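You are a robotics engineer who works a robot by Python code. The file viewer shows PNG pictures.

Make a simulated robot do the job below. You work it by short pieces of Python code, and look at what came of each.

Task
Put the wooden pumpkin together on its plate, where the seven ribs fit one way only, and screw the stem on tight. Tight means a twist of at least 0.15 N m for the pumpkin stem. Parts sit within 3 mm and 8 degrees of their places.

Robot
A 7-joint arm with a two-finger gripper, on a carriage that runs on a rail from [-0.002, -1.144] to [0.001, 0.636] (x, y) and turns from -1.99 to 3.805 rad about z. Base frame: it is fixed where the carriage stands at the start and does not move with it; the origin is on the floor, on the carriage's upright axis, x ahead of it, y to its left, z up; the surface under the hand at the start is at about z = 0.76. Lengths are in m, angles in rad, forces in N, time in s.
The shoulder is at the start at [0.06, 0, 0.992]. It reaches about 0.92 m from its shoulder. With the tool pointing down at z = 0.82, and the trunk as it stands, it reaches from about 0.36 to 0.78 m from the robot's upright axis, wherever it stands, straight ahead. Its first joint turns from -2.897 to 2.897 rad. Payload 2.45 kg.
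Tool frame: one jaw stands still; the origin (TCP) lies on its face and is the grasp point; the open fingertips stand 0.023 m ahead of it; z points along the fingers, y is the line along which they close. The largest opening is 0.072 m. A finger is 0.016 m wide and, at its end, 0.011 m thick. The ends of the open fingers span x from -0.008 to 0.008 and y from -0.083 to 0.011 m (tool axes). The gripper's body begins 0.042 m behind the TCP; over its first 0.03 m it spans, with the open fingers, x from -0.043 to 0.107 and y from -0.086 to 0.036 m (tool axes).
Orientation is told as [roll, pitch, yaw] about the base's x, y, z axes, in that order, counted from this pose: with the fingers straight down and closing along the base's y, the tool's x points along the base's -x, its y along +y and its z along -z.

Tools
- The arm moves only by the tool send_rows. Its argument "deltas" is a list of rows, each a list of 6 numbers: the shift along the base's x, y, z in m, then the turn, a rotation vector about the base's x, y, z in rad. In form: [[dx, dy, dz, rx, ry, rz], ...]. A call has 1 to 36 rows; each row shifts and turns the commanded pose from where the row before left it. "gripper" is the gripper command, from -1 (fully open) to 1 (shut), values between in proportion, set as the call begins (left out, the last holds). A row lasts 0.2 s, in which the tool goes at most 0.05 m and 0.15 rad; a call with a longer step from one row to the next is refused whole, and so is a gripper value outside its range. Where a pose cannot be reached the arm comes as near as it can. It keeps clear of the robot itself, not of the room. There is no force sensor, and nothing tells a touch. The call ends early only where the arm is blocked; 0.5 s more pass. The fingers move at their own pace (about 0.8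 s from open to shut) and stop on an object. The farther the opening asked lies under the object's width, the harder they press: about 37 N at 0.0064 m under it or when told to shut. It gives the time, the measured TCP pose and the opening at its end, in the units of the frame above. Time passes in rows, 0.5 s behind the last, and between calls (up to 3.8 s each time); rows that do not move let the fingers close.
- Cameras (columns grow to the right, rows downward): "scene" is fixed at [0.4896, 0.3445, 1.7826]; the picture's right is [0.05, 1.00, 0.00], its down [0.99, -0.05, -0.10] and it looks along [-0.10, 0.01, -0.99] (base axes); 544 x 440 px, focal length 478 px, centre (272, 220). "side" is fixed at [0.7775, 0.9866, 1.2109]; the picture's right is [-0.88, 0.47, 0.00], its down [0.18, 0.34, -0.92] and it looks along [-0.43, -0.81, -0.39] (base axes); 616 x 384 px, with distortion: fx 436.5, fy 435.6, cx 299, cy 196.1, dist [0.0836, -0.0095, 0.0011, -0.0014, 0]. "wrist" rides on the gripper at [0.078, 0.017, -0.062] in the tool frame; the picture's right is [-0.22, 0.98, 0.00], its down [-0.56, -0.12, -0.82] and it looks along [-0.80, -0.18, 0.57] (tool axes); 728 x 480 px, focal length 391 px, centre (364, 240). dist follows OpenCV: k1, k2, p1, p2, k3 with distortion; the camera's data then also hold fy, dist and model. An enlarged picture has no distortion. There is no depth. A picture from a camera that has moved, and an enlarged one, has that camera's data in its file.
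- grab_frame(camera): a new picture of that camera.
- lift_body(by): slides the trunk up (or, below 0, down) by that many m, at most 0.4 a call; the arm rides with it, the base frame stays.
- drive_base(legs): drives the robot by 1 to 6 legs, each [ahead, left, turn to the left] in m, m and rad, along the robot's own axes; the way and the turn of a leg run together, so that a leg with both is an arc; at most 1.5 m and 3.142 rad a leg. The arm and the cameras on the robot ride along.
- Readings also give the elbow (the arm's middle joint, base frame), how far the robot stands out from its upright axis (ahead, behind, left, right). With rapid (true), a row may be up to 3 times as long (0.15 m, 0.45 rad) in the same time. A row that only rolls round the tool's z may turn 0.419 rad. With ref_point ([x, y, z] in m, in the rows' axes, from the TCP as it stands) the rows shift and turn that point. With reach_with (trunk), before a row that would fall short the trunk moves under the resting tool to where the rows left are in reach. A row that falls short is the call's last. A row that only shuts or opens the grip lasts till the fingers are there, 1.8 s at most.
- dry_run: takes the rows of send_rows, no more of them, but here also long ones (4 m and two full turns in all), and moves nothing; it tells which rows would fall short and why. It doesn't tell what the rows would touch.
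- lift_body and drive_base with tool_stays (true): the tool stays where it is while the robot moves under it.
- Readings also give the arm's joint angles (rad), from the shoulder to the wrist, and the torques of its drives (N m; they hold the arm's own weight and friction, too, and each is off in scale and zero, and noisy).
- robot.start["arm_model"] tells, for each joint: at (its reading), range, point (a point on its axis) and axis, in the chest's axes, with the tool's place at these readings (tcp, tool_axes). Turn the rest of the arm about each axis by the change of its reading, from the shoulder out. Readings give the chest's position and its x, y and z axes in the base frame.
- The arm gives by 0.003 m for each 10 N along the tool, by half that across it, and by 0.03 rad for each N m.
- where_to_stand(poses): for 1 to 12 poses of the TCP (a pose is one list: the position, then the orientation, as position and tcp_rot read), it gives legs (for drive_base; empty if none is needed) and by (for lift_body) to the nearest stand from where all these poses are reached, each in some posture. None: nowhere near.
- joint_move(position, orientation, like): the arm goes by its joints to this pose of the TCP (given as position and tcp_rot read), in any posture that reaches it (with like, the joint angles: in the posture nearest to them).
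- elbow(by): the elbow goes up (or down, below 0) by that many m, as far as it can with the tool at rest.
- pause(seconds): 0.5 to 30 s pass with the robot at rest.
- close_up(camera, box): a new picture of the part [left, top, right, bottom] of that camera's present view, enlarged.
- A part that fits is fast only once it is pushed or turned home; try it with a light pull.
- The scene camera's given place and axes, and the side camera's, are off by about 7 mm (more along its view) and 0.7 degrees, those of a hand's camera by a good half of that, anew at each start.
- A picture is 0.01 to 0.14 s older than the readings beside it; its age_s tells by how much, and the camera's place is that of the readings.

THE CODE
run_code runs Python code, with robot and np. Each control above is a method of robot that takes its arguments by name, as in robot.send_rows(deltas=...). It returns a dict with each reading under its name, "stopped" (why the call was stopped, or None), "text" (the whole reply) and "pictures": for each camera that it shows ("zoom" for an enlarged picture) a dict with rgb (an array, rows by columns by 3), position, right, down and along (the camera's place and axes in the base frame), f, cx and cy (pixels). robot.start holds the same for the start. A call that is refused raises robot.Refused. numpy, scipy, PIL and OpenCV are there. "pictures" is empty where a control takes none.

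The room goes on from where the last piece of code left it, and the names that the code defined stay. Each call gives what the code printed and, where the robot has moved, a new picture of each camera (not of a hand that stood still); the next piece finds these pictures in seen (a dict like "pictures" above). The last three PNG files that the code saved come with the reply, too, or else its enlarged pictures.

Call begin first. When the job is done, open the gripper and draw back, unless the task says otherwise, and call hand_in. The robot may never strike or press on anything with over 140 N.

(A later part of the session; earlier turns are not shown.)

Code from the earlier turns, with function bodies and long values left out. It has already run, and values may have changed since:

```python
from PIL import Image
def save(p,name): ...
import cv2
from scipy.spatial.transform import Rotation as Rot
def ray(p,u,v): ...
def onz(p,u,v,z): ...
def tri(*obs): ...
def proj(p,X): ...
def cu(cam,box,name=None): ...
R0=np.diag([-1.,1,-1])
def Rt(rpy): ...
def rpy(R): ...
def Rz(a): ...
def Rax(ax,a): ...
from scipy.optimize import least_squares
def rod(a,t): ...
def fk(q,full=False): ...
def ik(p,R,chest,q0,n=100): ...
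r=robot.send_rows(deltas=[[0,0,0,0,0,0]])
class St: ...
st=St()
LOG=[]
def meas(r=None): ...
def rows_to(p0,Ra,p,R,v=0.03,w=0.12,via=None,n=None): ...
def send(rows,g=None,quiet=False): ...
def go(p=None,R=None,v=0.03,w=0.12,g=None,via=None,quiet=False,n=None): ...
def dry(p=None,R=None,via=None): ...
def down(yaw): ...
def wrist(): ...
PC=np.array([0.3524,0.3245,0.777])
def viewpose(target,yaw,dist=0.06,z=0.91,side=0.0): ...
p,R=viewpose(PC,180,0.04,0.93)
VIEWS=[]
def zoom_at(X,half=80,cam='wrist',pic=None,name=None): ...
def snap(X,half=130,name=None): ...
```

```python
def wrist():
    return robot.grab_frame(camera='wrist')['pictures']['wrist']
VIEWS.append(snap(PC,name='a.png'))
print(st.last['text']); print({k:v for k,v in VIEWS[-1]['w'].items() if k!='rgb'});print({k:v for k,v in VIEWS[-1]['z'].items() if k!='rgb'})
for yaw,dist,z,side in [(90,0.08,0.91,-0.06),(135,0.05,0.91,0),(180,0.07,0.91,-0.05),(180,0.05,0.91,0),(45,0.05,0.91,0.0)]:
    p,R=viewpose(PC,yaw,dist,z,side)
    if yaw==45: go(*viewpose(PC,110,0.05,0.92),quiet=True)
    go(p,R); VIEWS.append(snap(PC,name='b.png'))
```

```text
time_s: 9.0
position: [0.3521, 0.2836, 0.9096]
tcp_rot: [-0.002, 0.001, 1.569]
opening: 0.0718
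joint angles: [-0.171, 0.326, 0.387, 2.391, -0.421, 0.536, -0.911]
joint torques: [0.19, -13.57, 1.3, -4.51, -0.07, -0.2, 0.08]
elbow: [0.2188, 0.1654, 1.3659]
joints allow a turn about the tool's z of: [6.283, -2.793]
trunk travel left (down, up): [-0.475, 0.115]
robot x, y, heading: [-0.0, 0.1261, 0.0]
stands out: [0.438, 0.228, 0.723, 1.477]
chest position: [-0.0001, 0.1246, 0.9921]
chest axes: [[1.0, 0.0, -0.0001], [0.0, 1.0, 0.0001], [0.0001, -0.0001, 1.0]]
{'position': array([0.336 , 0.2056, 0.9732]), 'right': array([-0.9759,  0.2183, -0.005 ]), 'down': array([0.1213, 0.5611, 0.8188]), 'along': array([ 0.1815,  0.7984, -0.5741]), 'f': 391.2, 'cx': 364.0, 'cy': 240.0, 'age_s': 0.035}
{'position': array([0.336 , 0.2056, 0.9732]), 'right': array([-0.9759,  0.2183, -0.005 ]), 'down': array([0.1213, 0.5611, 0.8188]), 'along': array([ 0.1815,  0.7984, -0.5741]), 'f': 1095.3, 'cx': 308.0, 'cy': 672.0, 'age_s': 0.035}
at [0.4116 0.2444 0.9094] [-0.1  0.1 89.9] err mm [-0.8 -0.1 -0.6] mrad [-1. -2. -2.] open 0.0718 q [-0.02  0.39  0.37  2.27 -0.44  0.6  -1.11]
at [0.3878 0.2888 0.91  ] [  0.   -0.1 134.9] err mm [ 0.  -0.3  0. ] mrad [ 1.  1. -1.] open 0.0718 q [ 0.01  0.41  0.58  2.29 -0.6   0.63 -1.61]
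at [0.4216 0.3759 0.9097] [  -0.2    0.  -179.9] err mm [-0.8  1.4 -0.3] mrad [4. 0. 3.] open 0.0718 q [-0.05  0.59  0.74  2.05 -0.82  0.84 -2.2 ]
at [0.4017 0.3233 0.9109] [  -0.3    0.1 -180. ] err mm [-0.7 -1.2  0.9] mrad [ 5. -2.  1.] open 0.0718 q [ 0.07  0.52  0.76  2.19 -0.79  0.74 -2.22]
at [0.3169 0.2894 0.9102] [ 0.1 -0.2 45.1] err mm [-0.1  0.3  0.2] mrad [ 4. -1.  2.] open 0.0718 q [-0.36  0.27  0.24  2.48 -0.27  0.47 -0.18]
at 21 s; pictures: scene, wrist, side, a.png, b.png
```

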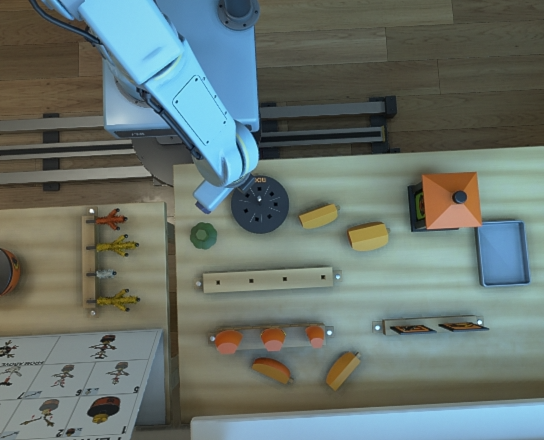

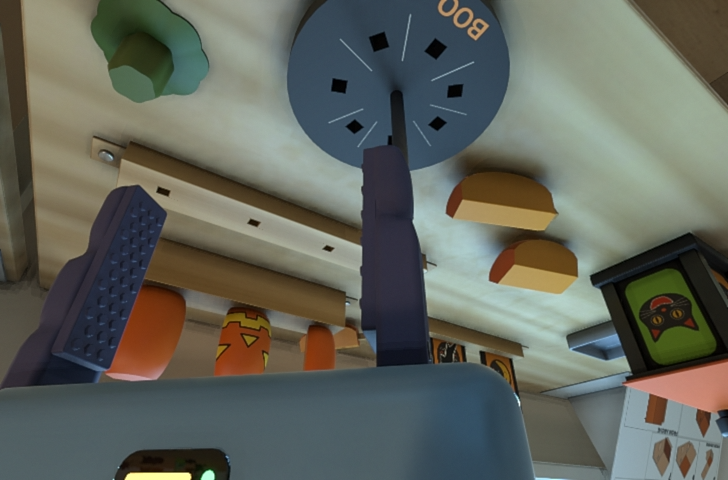

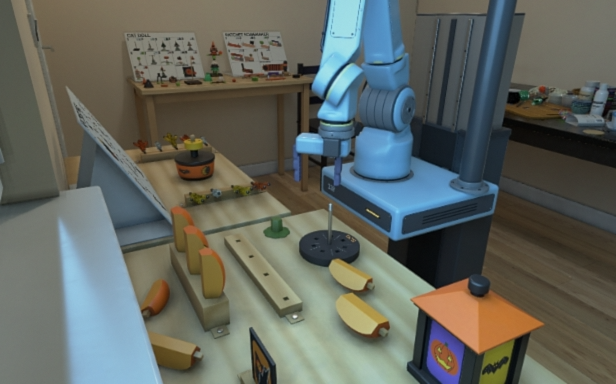

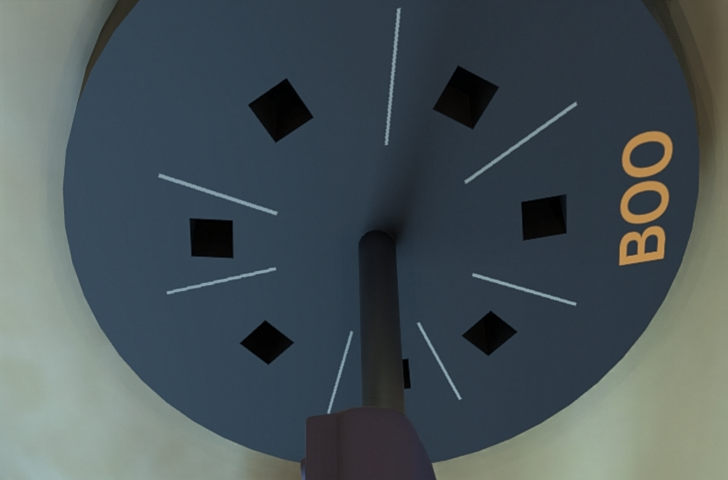

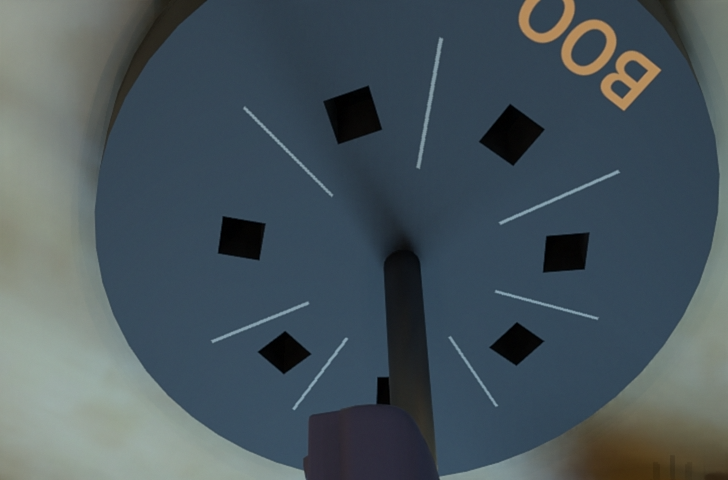

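```python
for yaw,dist,z,side in [(0,0.02,0.93,0),(-45,0.04,0.91,0),(-90,0.05,0.91,0),(-90,0.07,0.91,0.05),(-125,0.05,0.91,0.0)]:
    go(*viewpose(PC,yaw,dist,z,side)); VIEWS.append(snap(PC,name='b.png'))
# tilted so that the camera looks more steeply down
def lookpose(target,yaw,tilt,dcam=0.16,up=0.25,right=0.0):
    R=down(yaw); R=R@Rax([0,1,0],tilt)
    c=np.array([0.078,0.017,-0.062]); al=np.array([-0.80,-0.18,0.57]); dn=np.array([-0.56,-0.12,-0.82]); rt=np.array([-0.22,0.98,0])
    d=al-up*dn+right*rt; d/=np.linalg.norm(d)
    return np.array(target)-R@(c+d*dcam),R
p,R=lookpose(PC,-90,25,0.21,0.35); print(p,R[:,2]); go(p,R); VIEWS.append(snap(PC,name='a.png'))
```

```text
at [0.3313 0.3257 0.93  ] [ 0.1 -0.2 -0.3] err mm [-1.1  1.2  0. ] mrad [ 1. -3. -6.] open 0.0718 q [-0.59  0.26  0.06  2.35 -0.19  0.6   0.52]
at [0.3234 0.3531 0.91  ] [  0.1  -0.2 -44.8] err mm [-0.7  0.3  0. ] mrad [-1. -3.  3.] open 0.0718 q [-0.83  0.33 -0.13  2.34 -0.05  0.54  1.27]
at [0.3522 0.3733 0.9109] [ -0.1  -0.2 -90. ] err mm [-0.2 -1.2  0.9] mrad [-4.  2.  1.] open 0.0718 q [-0.99  0.41 -0.34  2.23  0.09  0.63  1.86]
at [0.4019 0.3952 0.9107] [ -0.1  -0.2 -89.8] err mm [-0.5  0.7  0.7] mrad [-4.  2.  3.] open 0.0718 q [-0.93  0.5  -0.34  2.05  0.07  0.74  1.8 ]
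at [0.3803 0.3658 0.9094] [  -0.1   -0.2 -125.1] err mm [-0.8  0.3 -0.6] mrad [-1.  3. -1.] open 0.0718 q [-1.06  0.46 -0.52  2.17  0.23  0.7   2.25]
[0.3628 0.3168 0.8928] [-0.      0.4226 -0.9063]
at [0.3628 0.3167 0.8933] [  0.1  25.  -90.1] err mm [-0.  -0.1  0.5] mrad [-0. -2. -2.] open 0.0718 q [-0.08  0.4   0.34  2.44  1.01  0.35  0.81]
at 32 s; pictures: scene, wrist, side, b.png, a.png
```

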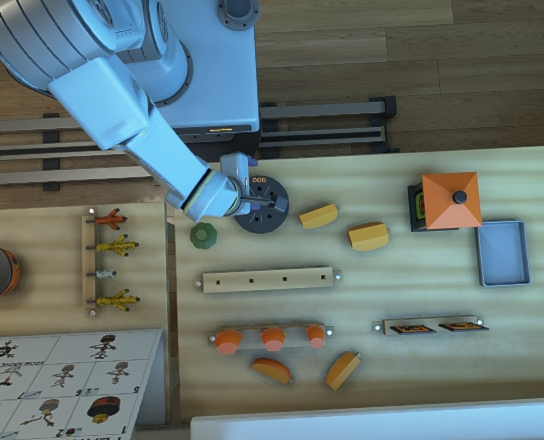

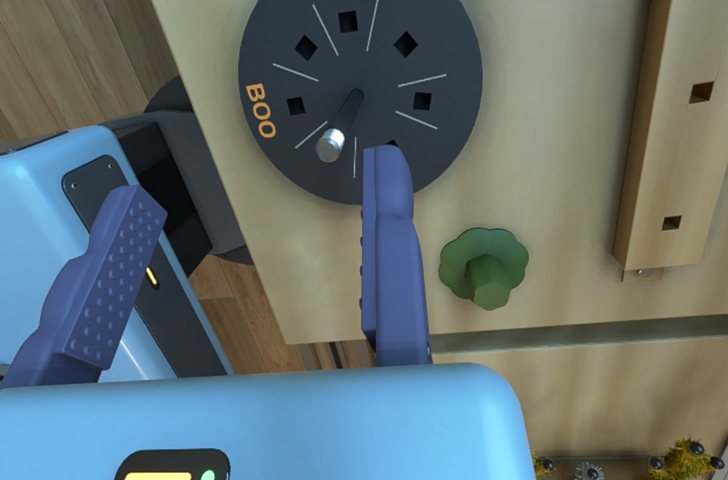

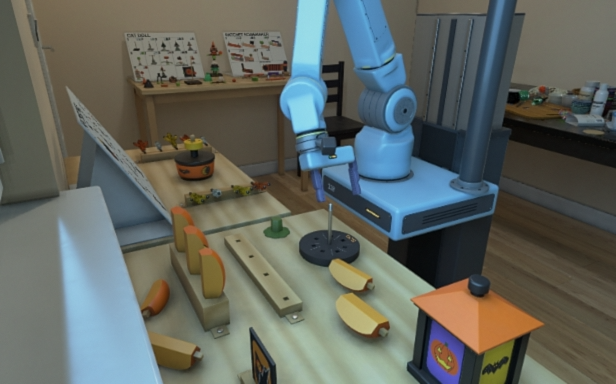

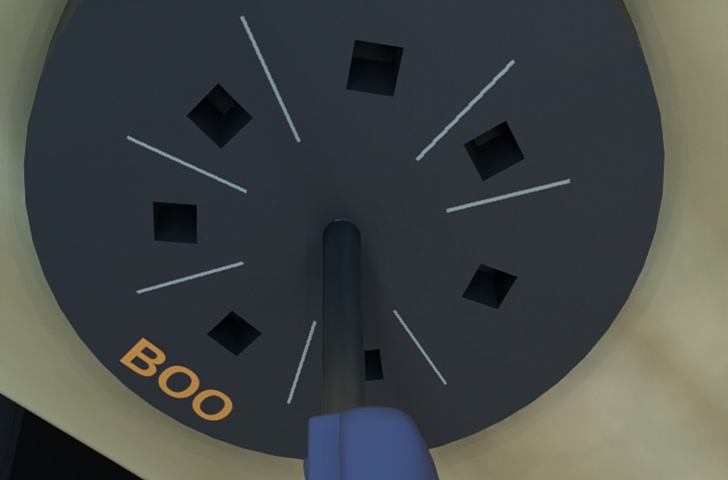

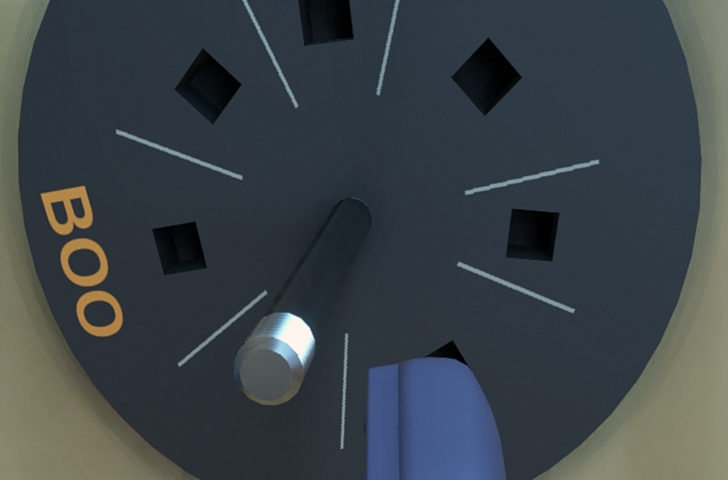

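```python
go(st.p+[0,0,0.04]); go([0.42,0.33,0.95],down(-90))
from scipy import ndimage as ndi
LA=np.radians([-151.56,-103.93,-31.39,2.69,66.6,106.96,151.07])
def find_lines(z):
    g=np.asarray(z['rgb']).astype(float).mean(2)
    bg=cv2.medianBlur(g.astype(np.uint8),15).astype(float)
    th=g-bg; m=(th>25)
    lab,n=ndi.label(m,np.ones((3,3))); out=[]
    for i in range(1,n+1):
        yy,xx=np.nonzero(lab==i)
        if len(xx)<60: continue
        if xx.min()<2 or yy.min()<2 or xx.max()>g.shape[1]-3 or yy.max()>g.shape[0]-3: continue
        P=np.c_[xx,yy]+0.5; w=th[yy,xx]; c=(P*w[:,None]).sum(0)/w.sum()
        U,S,Vt=np.linalg.svd((P-c)*np.sqrt(w)[:,None],full_matrices=False)
        if S[1]/S[0]>0.09: continue
        s=(P-c)@Vt[0]; out.append((c+Vt[0]*(s.min()),c+Vt[0]*(s.max())))
    return out
OBS=[]
for k,V in enumerate(VIEWS):
    z=V['z']; L=find_lines(z); info=[]
    for a,b in L:
        A=onz(z,*a,0.777)-PC;B=onz(z,*b,0.777)-PC
        if np.linalg.norm(A)>np.linalg.norm(B): A,B,a,b=B,A,b,a
        d=B-A; ang=np.arctan2(d[1],d[0]); j=np.argmin(np.abs((LA-ang+np.pi)%(2*np.pi)-np.pi))
        da=np.degrees((LA[j]-ang+np.pi)%(2*np.pi)-np.pi)
        if abs(da)<5 and 0.0205<np.linalg.norm(d)<0.026:
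            OBS.append((k,j,0,a));OBS.append((k,j,1,b)); info.append((int(j),round(np.linalg.norm(d)*1e3,1)))
    print(k,info)
```

```text
at [0.3613 0.3165 0.9326] [  0.   25.  -90.2] err mm [-1.5 -0.3 -0.2] mrad [-0.  0. -4.] open 0.0718 q [-0.17  0.28  0.23  2.42  0.78  0.5   1.  ]
at [0.4192 0.3287 0.9507] [  0.1   0.1 -89.8] err mm [-0.8 -1.3  0.7] mrad [ 1. -2.  3.] open 0.0718 q [-0.66  0.36 -0.18  2.1  -0.11  0.8   1.78]
0 [(1, np.float64(23.5)), (0, np.float64(23.8)), (2, np.float64(23.6)), (3, np.float64(23.7)), (6, np.float64(23.9)), (5, np.float64(24.0)), (4, np.float64(23.7))]
1 [(1, np.float64(23.4)), (0, np.float64(23.5)), (2, np.float64(23.6)), (3, np.float64(23.4)), (6, np.float64(23.7)), (4, np.float64(23.4))]
2 [(2, np.float64(23.6)), (1, np.float64(23.5)), (3, np.float64(23.7)), (0, np.float64(23.8)), (4, np.float64(23.6)), (6, np.float64(23.7)), (5, np.float64(23.8))]
3 [(3, np.float64(23.7)), (2, np.float64(23.5)), (4, np.float64(23.8)), (1, np.float64(23.8)), (5, np.float64(24.0)), (0, np.float64(23.8)), (6, np.float64(23.6))]
4 [(3, np.float64(23.6)), (2, np.float64(23.5)), (4, np.float64(23.6)), (1, np.float64(23.6)), (5, np.float64(23.7)), (0, np.float64(23.8)), (6, np.float64(23.5))]
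5 [(0, np.float64(23.6)), (1, np.float64(23.5)), (6, np.float64(23.7)), (5, np.float64(24.0)), (2, np.float64(23.4)), (4, np.float64(23.6)), (3, np.float64(23.4))]
6 [(1, np.float64(23.6)), (4, np.float64(23.7)), (2, np.float64(23.5))]
7 [(4, np.float64(23.7)), (0, np.float64(23.6)), (3, np.float64(23.9)), (1, np.float64(23.6)), (2, np.float64(23.6))]
8 [(5, np.float64(24.0)), (6, np.float64(23.7)), (3, np.float64(23.6)), (2, np.float64(23.8)), (0, np.float64(23.5))]
9 [(4, np.float64(23.6)), (5, np.float64(23.8)), (6, np.float64(23.4)), (3, np.float64(23.6)), (2, np.float64(23.5)), (0, np.float64(23.3)), (1, np.float64(23.5))]
10 [(4, np.float64(23.7)), (3, np.float64(23.6)), (5, np.float64(23.9)), (2, np.float64(23.6)), (6, np.float64(23.6)), (1, np.float64(23.5)), (0, np.float64(23.4))]
11 [(6, np.float64(23.7)), (3, np.float64(23.6)), (2, np.float64(23.4)), (0, np.float64(23.4)), (1, np.float64(23.4))]
at 34 s; pictures: scene, wrist, side
```

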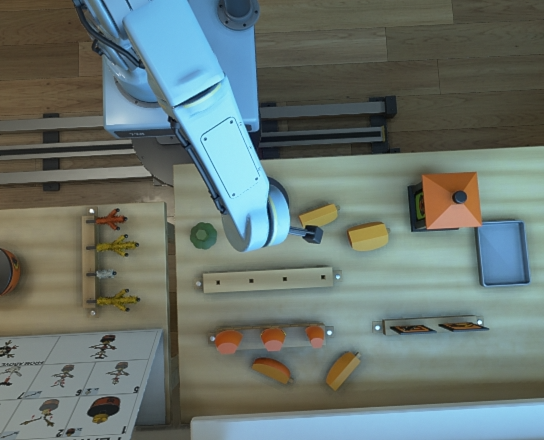

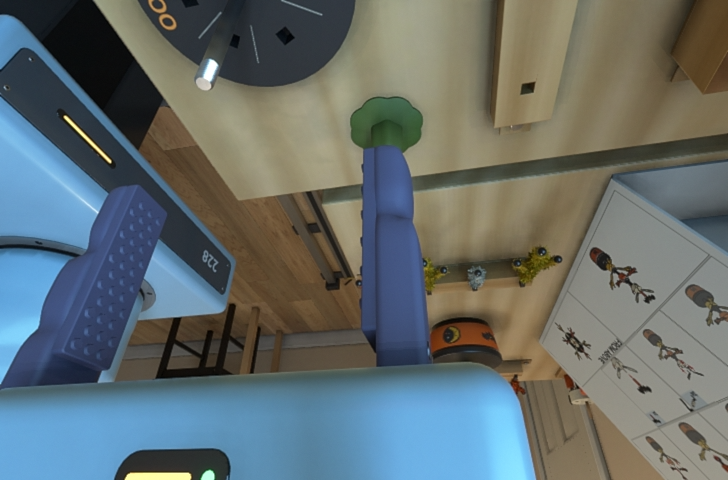

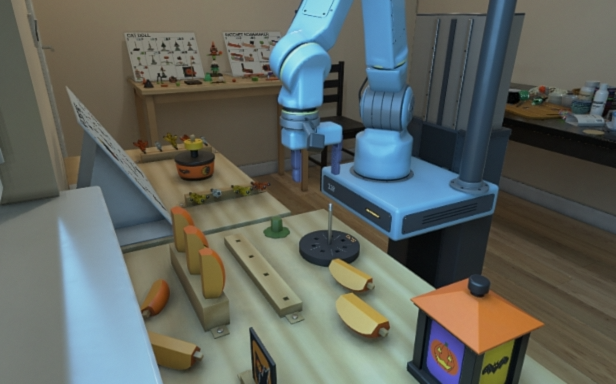

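```python
def camR(p): return np.c_[p['right'],p['down'],p['along']]
for V in VIEWS:
    print((V['mR'].T@(V['w']['position']-V['mp'])*1e3).round(2), Rot.from_matrix(V['mR'].T@camR(V['w'])).as_rotvec().round(4),'| vs cmd',(V['cR'].T@(V['w']['position']-V['cp'])*1e3).round(2))
C0=np.mean([V['mR'].T@(V['w']['position']-V['mp']) for V in VIEWS],0)
RC0=Rot.from_matrix([V['mR'].T@camR(V['w']) for V in VIEWS]).mean().as_matrix()
def toolpose_from_pic(w):
    R=Rot.from_matrix(camR(w)@RC0.T).as_matrix(); return np.array(w['position'])-R@C0,R
nV=len(VIEWS)
def unpack(x):
    return x[:3],x[3:6],x[6:9],x[9:16],x[16:18],x[18:].reshape(nV,6)
def res(x,sp_=0.0005,sr=0.0015):
    dc,dr,pc,la,rr,dv=unpack(x); out=[]
    cams=[]
    for k,V in enumerate(VIEWS):
        tp,tR=toolpose_from_pic(V['w'])
        tp=0.5*(tp+V['cp'])+dv[k,:3]; tR=Rot.from_rotvec(dv[k,3:]).as_matrix()@tR
        Rc=tR@Rot.from_rotvec(dr).as_matrix()@RC0; c=tp+tR@(C0+dc); cams.append((c,Rc))
    for k,j,e,uv in OBS:
        X=pc+rr[e]*np.array([np.cos(la[j]),np.sin(la[j]),0]); c,Rc=cams[k]; z=VIEWS[k]['z']
        Y=Rc.T@(X-c); out+= [(z['cx']+z['f']*Y[0]/Y[2]-uv[0])/0.6,(z['cy']+z['f']*Y[1]/Y[2]-uv[1])/0.6]
    return np.r_[out,(dv[:,:3]/sp_).ravel(),(dv[:,3:]/sr).ravel(),dc/0.004,dr/0.007]
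x0=np.r_[np.zeros(6),PC,LA,0.022,0.045,np.zeros(6*nV)]
sol=least_squares(res,x0,x_scale=1e-3,loss='soft_l1')
dc,dr,pc,la,rr,dv=unpack(sol.x)
cov=np.linalg.inv(sol.jac.T@sol.jac); sd=np.sqrt(np.diag(cov))
print('dc',dc*1e3,sd[:3]*1e3,'dr',np.degrees(dr),np.degrees(sd[3:6]));print('pc',pc,sd[6:9]*1e3,'rr',rr);print(np.degrees(la),np.degrees(np.diff(np.r_[la,la[0]+2*np.pi])))
print((dv*1e3).round(2)); print('rms',np.sqrt(np.mean(sol.fun[:2*len(OBS)]**2))*0.6)
```

```text
[ 78.09  15.83 -63.55] [-0.6801 -0.8522  1.6326] | vs cmd [ 78.9  16.4 -63.2]
[ 78.79  18.04 -61.36] [-0.6804 -0.8497  1.6332] | vs cmd [ 78.8  19.1 -60.8]
[ 76.68  19.21 -61.98] [-0.6814 -0.8495  1.6335] | vs cmd [ 77.    19.52 -61.9 ]
[ 77.35  19.75 -62.18] [-0.6838 -0.8501  1.634 ] | vs cmd [ 76.6  18.4 -61.8]
[ 78.91  17.74 -60.83] [-0.6855 -0.8498  1.6322] | vs cmd [ 78.1  19.2 -61.8]
[ 78.98  17.65 -61.9 ] [-0.681  -0.8517  1.6365] | vs cmd [ 79.12  17.68 -61.9 ]
[ 77.31  16.1  -62.12] [-0.6825 -0.8529  1.6316] | vs cmd [ 78.5  17.7 -61.9]
[ 77.25  18.29 -62.71] [-0.681  -0.8507  1.6343] | vs cmd [ 78.23  17.68 -62.5 ]
[ 77.24  16.64 -61.54] [-0.6835 -0.8514  1.6354] | vs cmd [ 76.3  16.5 -62.1]
[ 78.01  17.3  -60.95] [-0.6823 -0.852   1.6361] | vs cmd [ 79.   16.7 -61.3]
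[ 77.97  18.43 -62.77] [-0.6816 -0.8494  1.6347] | vs cmd [ 77.97  17.83 -61.9 ]
[ 78.    17.27 -63.14] [-0.6814 -0.8501  1.6353] | vs cmd [ 78.14  17.2  -63.67]
dc [ 4.586   0.2685 -0.132 ] [0.837  0.7172 1.6992] dr [ 0.4367 -0.2141 -0.3709] [0.064  0.068  0.2943]
pc [0.3509 0.3316 0.7783] [0.2208 0.2059 1.3097] rr [0.0209 0.0444]
[-151.8805 -104.0234  -31.6568    2.4069   66.1455  106.093   150.2403] [47.8571 72.3666 34.0637 63.7386 39.9474 44.1473 57.8792]
[[-0.41 -0.18 -0.47 -0.61  1.23  0.46]
 [-0.14  0.02  0.42  0.65  0.76  0.41]
 [ 0.32 -0.29  0.06  0.2   0.3   0.2 ]
 [ 0.56 -0.08 -0.24  0.88 -0.59 -0.41]
 [-0.24  0.2   0.2   1.38  0.48 -1.  ]
 [ 0.16  0.06 -0.02 -0.61 -0.11  0.08]
 [ 0.39  0.43 -0.27  0.09 -0.66  0.36]
 [-0.09 -0.36 -0.42  0.05 -0.53 -1.29]
 [ 0.11  0.35  0.23  0.09 -0.6  -0.08]
 [-0.06 -0.15  0.24  0.32 -0.04  0.35]
 [-0.57  0.06  0.15  0.81  0.42  0.23]
 [-0.02 -0.01  0.01 -0.04 -0.18  0.46]]
rms 0.36196517092180874
at 34 s; pictures: none, as the robot has not moved
```

```python
CAL=dict(C=C0+dc,RC=Rot.from_rotvec(dr).as_matrix()@RC0)
def toolcam(pic):
    d={k:v for k,v in pic.items()}; d['position']=CAL['C']; d['right'],d['down'],d['along']=CAL['RC'].T; return d
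def draw(pic,segs=(),pts=(),name='a.png',col=(255,0,0),img=None):
    im=np.ascontiguousarray(np.asarray(pic['rgb']).astype(np.uint8)).copy() if img is None else img
    for s in segs:
        uv=proj(pic,np.array(s))-0.5; cv2.polylines(im,[np.round(uv*16).astype(np.int32)],False,col,1,cv2.LINE_AA,4)
    for X in pts:
        u,v=proj(pic,X)[0]-0.5; cv2.circle(im,(int(u*16),int(v*16)),40,(0,255,0),1,cv2.LINE_AA,4)
    if name: Image.fromarray(im).save(name)
    return im
f1=cu('wrist',[0,160,300,400]); f2=cu('wrist',[230,130,590,380])
o=-0.0718
draw(toolcam(f1),[[[0.008,o,-0.023],[0.008,o,0.023],[-0.008,o,0.023],[-0.008,o,-0.023],[0.008,o,-0.023]],[[0.008,o,0.023],[0.008,o-0.011,0.023]]],name='a.png')
draw(toolcam(f2),[[[0.008,0,-0.023],[0.008,0,0.023],[-0.008,0,0.023],[-0.008,0,-0.023],[0.008,0,-0.023]],[[0.008,0,0.023],[0.008,0.011,0.023],[0.008,0.011,-0.042]]],name='b.png')
sd_=robot.grab_frame(camera='side')['pictures']['side']; zoom_at(st.p+[-0.02,0,0.04],55,'side',sd_,'c.png');
```

```text
at 34 s; pictures: a.png, b.png, c.png
```

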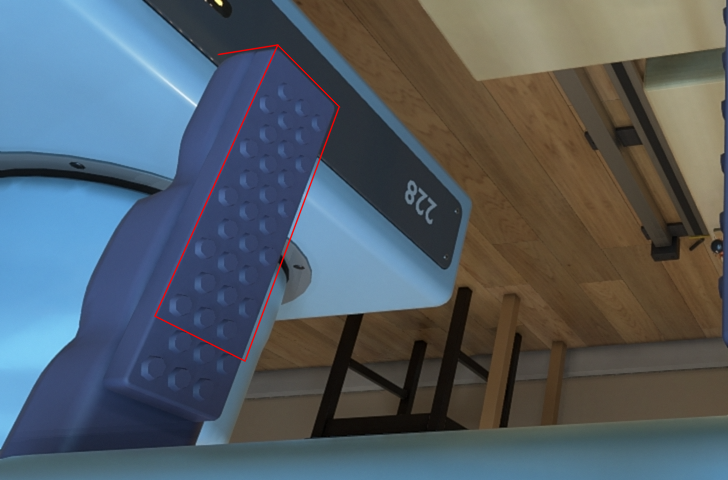

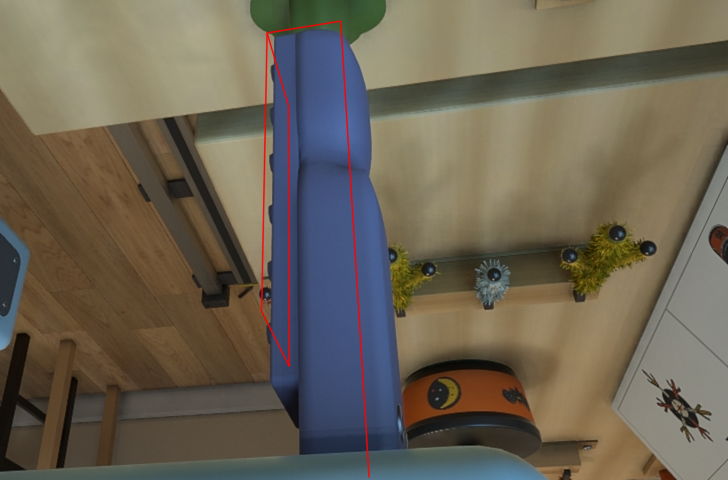

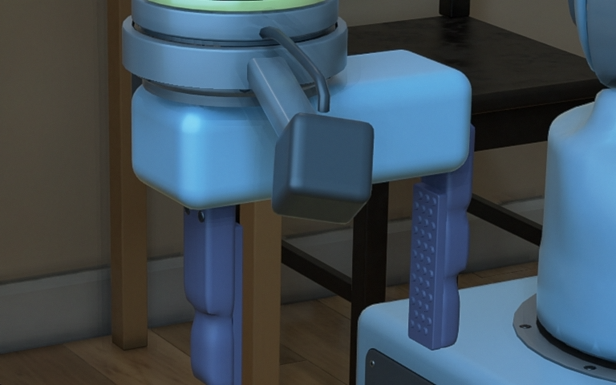

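```python
PC=pc.copy(); LA=la.copy()
def boxpts(x0,x1,y0,y1,z0,z1,s=0.004):
    g=[np.linspace(a,b,max(2,int(np.ceil((b-a)/s))+1)) for a,b in((x0,x1),(y0,y1),(z0,z1))]
    P=np.stack(np.meshgrid(*g,indexing='ij'),-1); m=np.ones(P.shape[:3],bool); m[1:-1,1:-1,1:-1]=False
    return P[m]
def cylpts(r,z0,z1,s=0.008):
    a=np.linspace(0,2*np.pi,32,endpoint=False); return np.array([[r*np.cos(t),r*np.sin(t),z] for z in np.arange(z0,z1+1e-6,s) for t in a])
GB=dict(body=boxpts(-0.025,0.025,-0.086,0.036,-0.085,-0.042,0.006),side=boxpts(-0.043,-0.025,-0.025,0.025,-0.09,-0.042,0.006),cam=boxpts(0.06,0.107,-0.002,0.037,-0.092,-0.042,0.006),arm=boxpts(0.03,0.08,0,0.025,-0.11,-0.07,0.008),wr=np.r_[cylpts(0.046,-0.125,-0.08),cylpts(0.065,-0.25,-0.125)])
def gpts(o):
    d=dict(GB); d['fix']=np.r_[boxpts(-0.008,0.008,0,0.011,0.012,0.023,0.003),boxpts(-0.008,0.008,0,0.015,-0.042,0.012,0.003)]
    d['mov']=np.r_[boxpts(-0.008,0.008,-o-0.011,-o,0.012,0.023,0.003),boxpts(-0.008,0.008,-o-0.015,-o,-0.07,0.012,0.003)]; return d
def sdbox(P,lo,hi):
    q=np.maximum(np.array(lo)-P,P-np.array(hi)); return np.linalg.norm(np.maximum(q,0),axis=1)+np.minimum(q.max(1),0)
def sdcyl(P,c,r,z0,z1):
    q=np.c_[np.hypot(P[:,0]-c[0],P[:,1]-c[1])-r,np.maximum(z0-P[:,2],P[:,2]-z1)]; return np.linalg.norm(np.maximum(q,0),axis=1)+np.minimum(q.max(1),0)
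OB=dict(table=lambda P:P[:,2]-0.760,rod=lambda P:sdcyl(P,PC,0.004,0.77,0.868),plate=lambda P:sdcyl(P,PC,0.062,0.75,0.7785),
 rack0=lambda P:sdbox(P,[0.49,0.205,0.75],[0.535,0.478,0.7785]),rack1=lambda P:sdbox(P,[0.603,0.235,0.75],[0.65,0.452,0.808]),
 sill=lambda P:sdbox(P,[0.738,0.19,0.88],[1,1.5,0.932]),wall=lambda P:0.79-P[:,0],lantern=lambda P:sdbox(P,[0.32,0.635,0.75],[0.435,0.75,0.94]),
 cards=lambda P:sdbox(P,[0.61,0.55,0.75],[0.655,0.79,0.85]),stem=lambda P:sdcyl(P,[0.41,0.207],0.029,0.75,0.797),
 board=lambda P:np.maximum(P[:,1]-0.125,np.maximum((0.60+(P[:,2]-0.76)*0.40-P[:,0])*0.93,P[:,2]-1.08)),chest=lambda P:sdbox(P,[-0.2,-0.03,0.7],[0.2,0.31,0.83]),
 r1=lambda P:sdbox(P,[0.60,0.235,0.8],[0.638,0.29,0.887]),r2=lambda P:sdbox(P,[0.60,0.32,0.8],[0.638,0.372,0.887]),r3=lambda P:sdbox(P,[0.60,0.408,0.8],[0.638,0.448,0.887]))
def clear(p,R,o=0.072,extra=None,top=4,skip=()):
    out=[];G=gpts(o)
    if extra is not None: G['held']=extra
    for gn,P in G.items():
        W=P@R.T+p
        for on,f in OB.items():
            if on not in skip: out.append((round(float(f(W).min())*1e3,1),gn,on))
    return sorted(out)[:top]
def pathclear(p,R,o=None,via=None,extra=None,skip=(),p0=None,Ra=None,top=3):
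    p0=st.p if p0 is None else p0; Ra=st.R if Ra is None else Ra; o=st.last['opening'] if o is None else o
    rv=Rot.from_matrix(R@Ra.T).as_rotvec() if via is None else np.array(via); best={}
    N=max(2,int(max(np.linalg.norm(p-p0)/0.01,np.linalg.norm(rv)/0.08))+1)
    for t in np.linspace(0,1,N+1)[1:]:
        for d,a,b in clear(p0+(p-p0)*t,Rot.from_rotvec(rv*t).as_matrix()@Ra,o,extra,6,skip): best[(a,b)]=min(best.get((a,b),1e9),d)
    return sorted([(d,a,b) for (a,b),d in best.items()])[:top]
st.held=None
def sgo(p=None,R=None,margin=6,skip=(),**kw):
    p=st.p if p is None else np.array(p,float); R=st.R if R is None else R
    c=pathclear(p,R,via=kw.get('via'),extra=st.held,skip=skip)
    if c[0][0]<margin: raise RuntimeError('too close '+str(c))
    if not kw.get('quiet'): print('clear',c[:2],end=' ')
    return go(p,R,**kw)
def calpic(pic,tp,tR):
    d=dict(pic); d['position']=tp+tR@CAL['C']; d['right'],d['down'],d['along']=(tR@CAL['RC']).T; return d
def bestpose(w=None):
    mp,mR=meas(); ps=[mp]; Rs=[mR]
    if w is not None:
        a,b=toolpose_from_pic(w); ps.append(a); Rs.append(b)
    p=0.55*st.p+0.45*np.mean(ps,0)
    return p,Rot.from_matrix(Rs).mean().as_matrix()
def shot(X=None,half=130,name=None):
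    w=wrist(); tp,tR=bestpose(w); wc=calpic(w,tp,tR)
    z=calpic(zoom_at(X,half,pic=wc,name=name),tp,tR) if X is not None else wc
    z['tp'],z['tR']=tp,tR; z['full']=wc; z['o']=st.last['opening']
    return z
RV=[]
sgo([0.60,0.31,0.94],down(-90)); RV.append(shot([0.622,0.262,0.85],150,'a.png'))
sgo([0.645,0.29,0.93],down(-90)); RV.append(shot([0.622,0.262,0.85],150,'b.png'))
sgo([0.66,0.27,0.94],down(-135)); RV.append(shot([0.622,0.262,0.85],150,'c.png'))
```

```text
clear [(30.1, 'fix', 'r2'), (32.3, 'fix', 'r1')] at [0.5992 0.3102 0.94  ] [  0.1   0.1 -89.7] err mm [-0.8  0.2  0. ] mrad [ 1. -1.  5.] open 0.0718 q [-0.44  0.69 -0.18  1.52 -0.16  1.11  1.49]
clear [(21.2, 'fix', 'r1'), (27.7, 'fix', 'r2')] at [0.6455 0.2901 0.9301] [  0.1   0.1 -89.7] err mm [0.5 0.1 0.1] mrad [ 1. -2.  5.] open 0.0718 q [-0.38  0.78 -0.18  1.36 -0.18  1.18  1.41]
clear [(22.4, 'fix', 'r1'), (26.9, 'mov', 'r2')] at [0.659  0.2692 0.9403] [  -0.1    0.  -134.9] err mm [-1.  -0.8  0.3] mrad [1. 1. 2.] open 0.0718 q [-0.44  0.82 -0.37  1.3  -0.05  1.27  2.04]
at 39 s; pictures: scene, wrist, side, a.png, b.png, c.png
```

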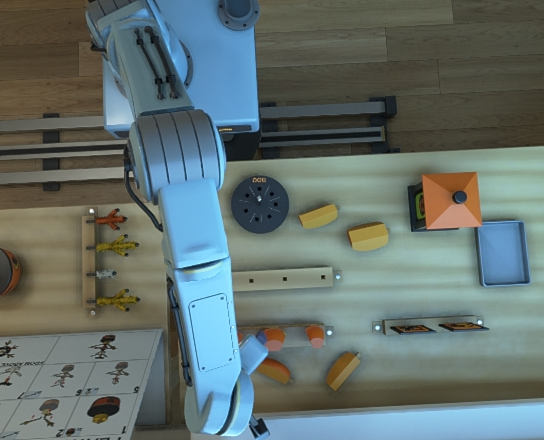

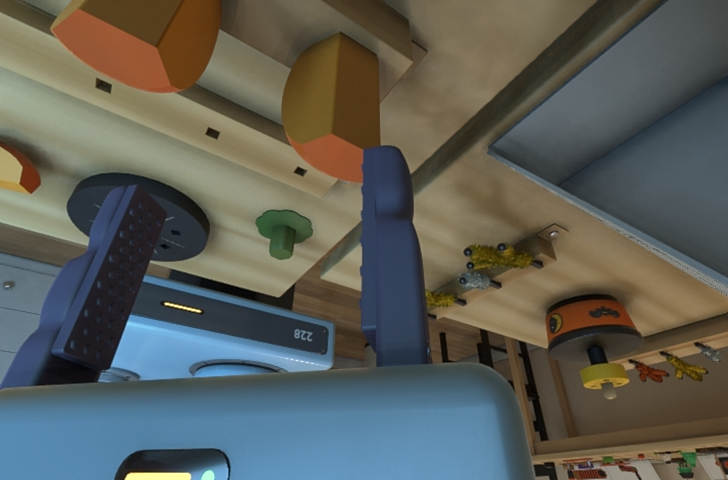

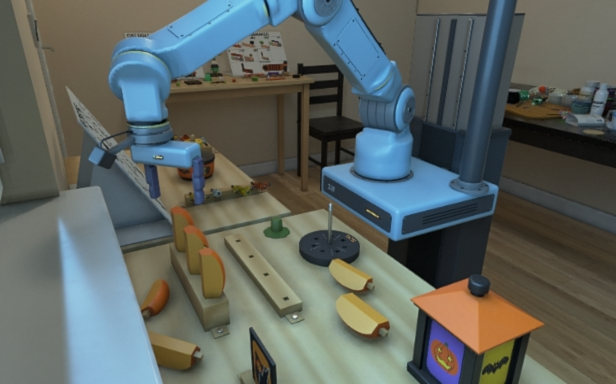

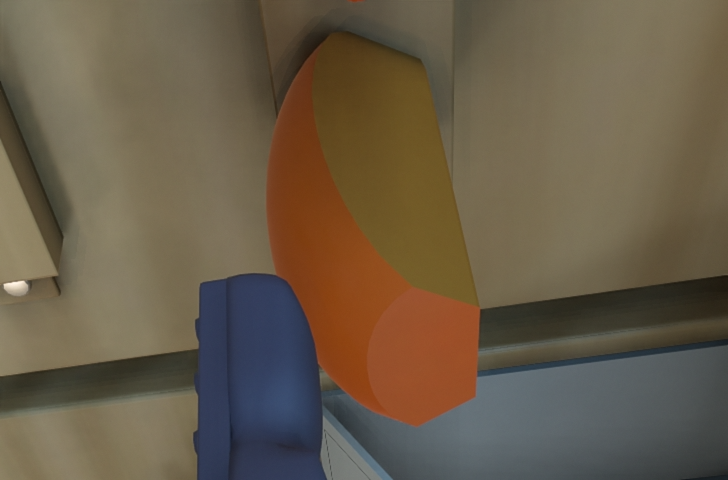

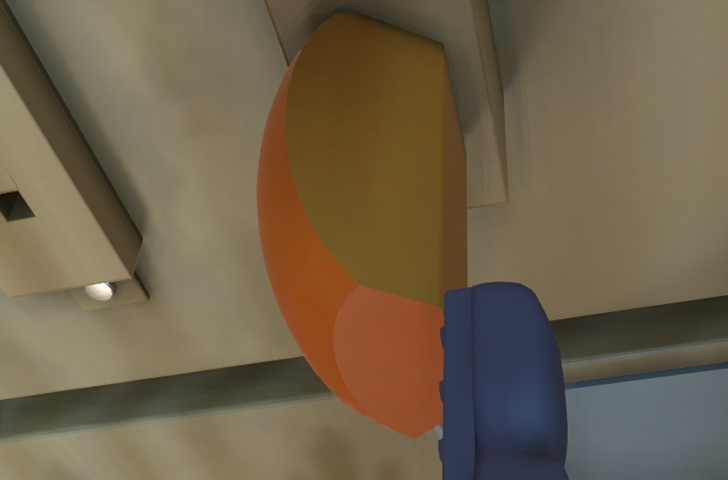

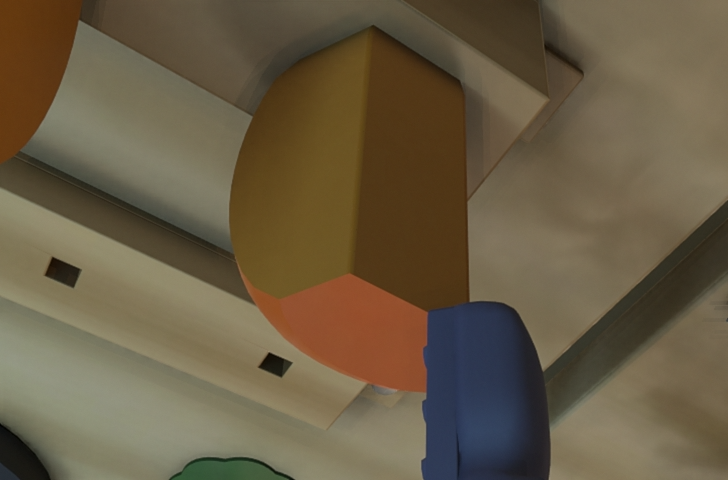

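```python
a,b,c=RV
print('top inner +y',tri((a,479,307),(b,443,307),(c,351,273)))
print('top outer +y',tri((a,413,287),(b,361,286),(c,281,297)))
print('bot inner +y',tri((a,421,59),(b,443,43),(c,373,27)))
print('top outer -y',tri((a,417,427),(b,415,438)))
zt=tri((a,479,307),(b,443,307),(c,351,273))[0][2]
print('top inner -y',onz(a,476,397,zt),'apex',onz(a,367,362,zt), 'outer -y',onz(a,417,427,zt))
sgo([0.61,0.385,0.94],down(-90)); RV.append(shot([0.622,0.346,0.85],150))
sgo([0.66,0.36,0.94],down(-135),quiet=True); RV.append(shot([0.622,0.346,0.85],150))
sgo([0.61,0.465,0.94],down(-90)); RV.append(shot([0.622,0.428,0.85],150,'a.png'))
sgo([0.66,0.44,0.94],down(-135)); RV.append(shot([0.622,0.428,0.85],150,'b.png'))
sgo([0.60,0.40,0.94],down(-20)); RV.append(shot([0.622,0.428,0.85],150,'c.png'))
```

```text
top inner +y (array([0.6393, 0.2721, 0.883 ]), [0.0003, 0.0005, 0.0003])
top outer +y (array([0.6284, 0.2791, 0.883 ]), [0.0003, 0.0002, 0.0001])
bot inner +y (array([0.6388, 0.2718, 0.8065]), [0.0, 0.0005, 0.0005])
top outer -y (array([0.6281, 0.2421, 0.8831]), [0.0003, 0.0003])
top inner -y [0.6392 0.2484 0.883 ] apex [0.6196 0.2621 0.883 ] outer -y [0.628  0.2415 0.883 ]
clear [(30.0, 'fix', 'r2'), (30.0, 'mov', 'r2')] at [0.6084 0.3855 0.9389] [  0.1  -0.1 -90.1] err mm [-1.6  0.5 -1.1] mrad [-1. -1. -1.] open 0.0718 q [-0.55  0.78 -0.18  1.35 -0.19  1.21  1.58]
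clear [(30.0, 'fix', 'r3'), (30.0, 'mov', 'r3')] at [0.6092 0.4651 0.9389] [  0.2  -0.1 -90. ] err mm [-0.8  0.1 -1.1] mrad [-2. -4. -0.] open 0.0718 q [-0.65  0.88 -0.2   1.13 -0.22  1.35  1.65]
clear [(28.2, 'cam', 'wall'), (30.0, 'fix', 'r3')] at [0.6591 0.4395 0.9403] [   0.3    0.1 -135.3] err mm [-0.9 -0.5  0.3] mrad [-3. -4. -6.] open 0.0718 q [-0.64  1.   -0.4   0.92 -0.1   1.52  2.23]
clear [(30.0, 'fix', 'r3'), (34.5, 'mov', 'r2')] at [0.5988 0.3983 0.9399] [  0.2  -0.2 -20.1] err mm [-1.2 -1.7 -0.1] mrad [ 2. -4. -1.] open 0.0718 q [-0.41  0.77  0.11  1.36 -0.42  1.2   0.56]
at 51 s; pictures: scene, wrist, side, a.png, b.png, c.png
```

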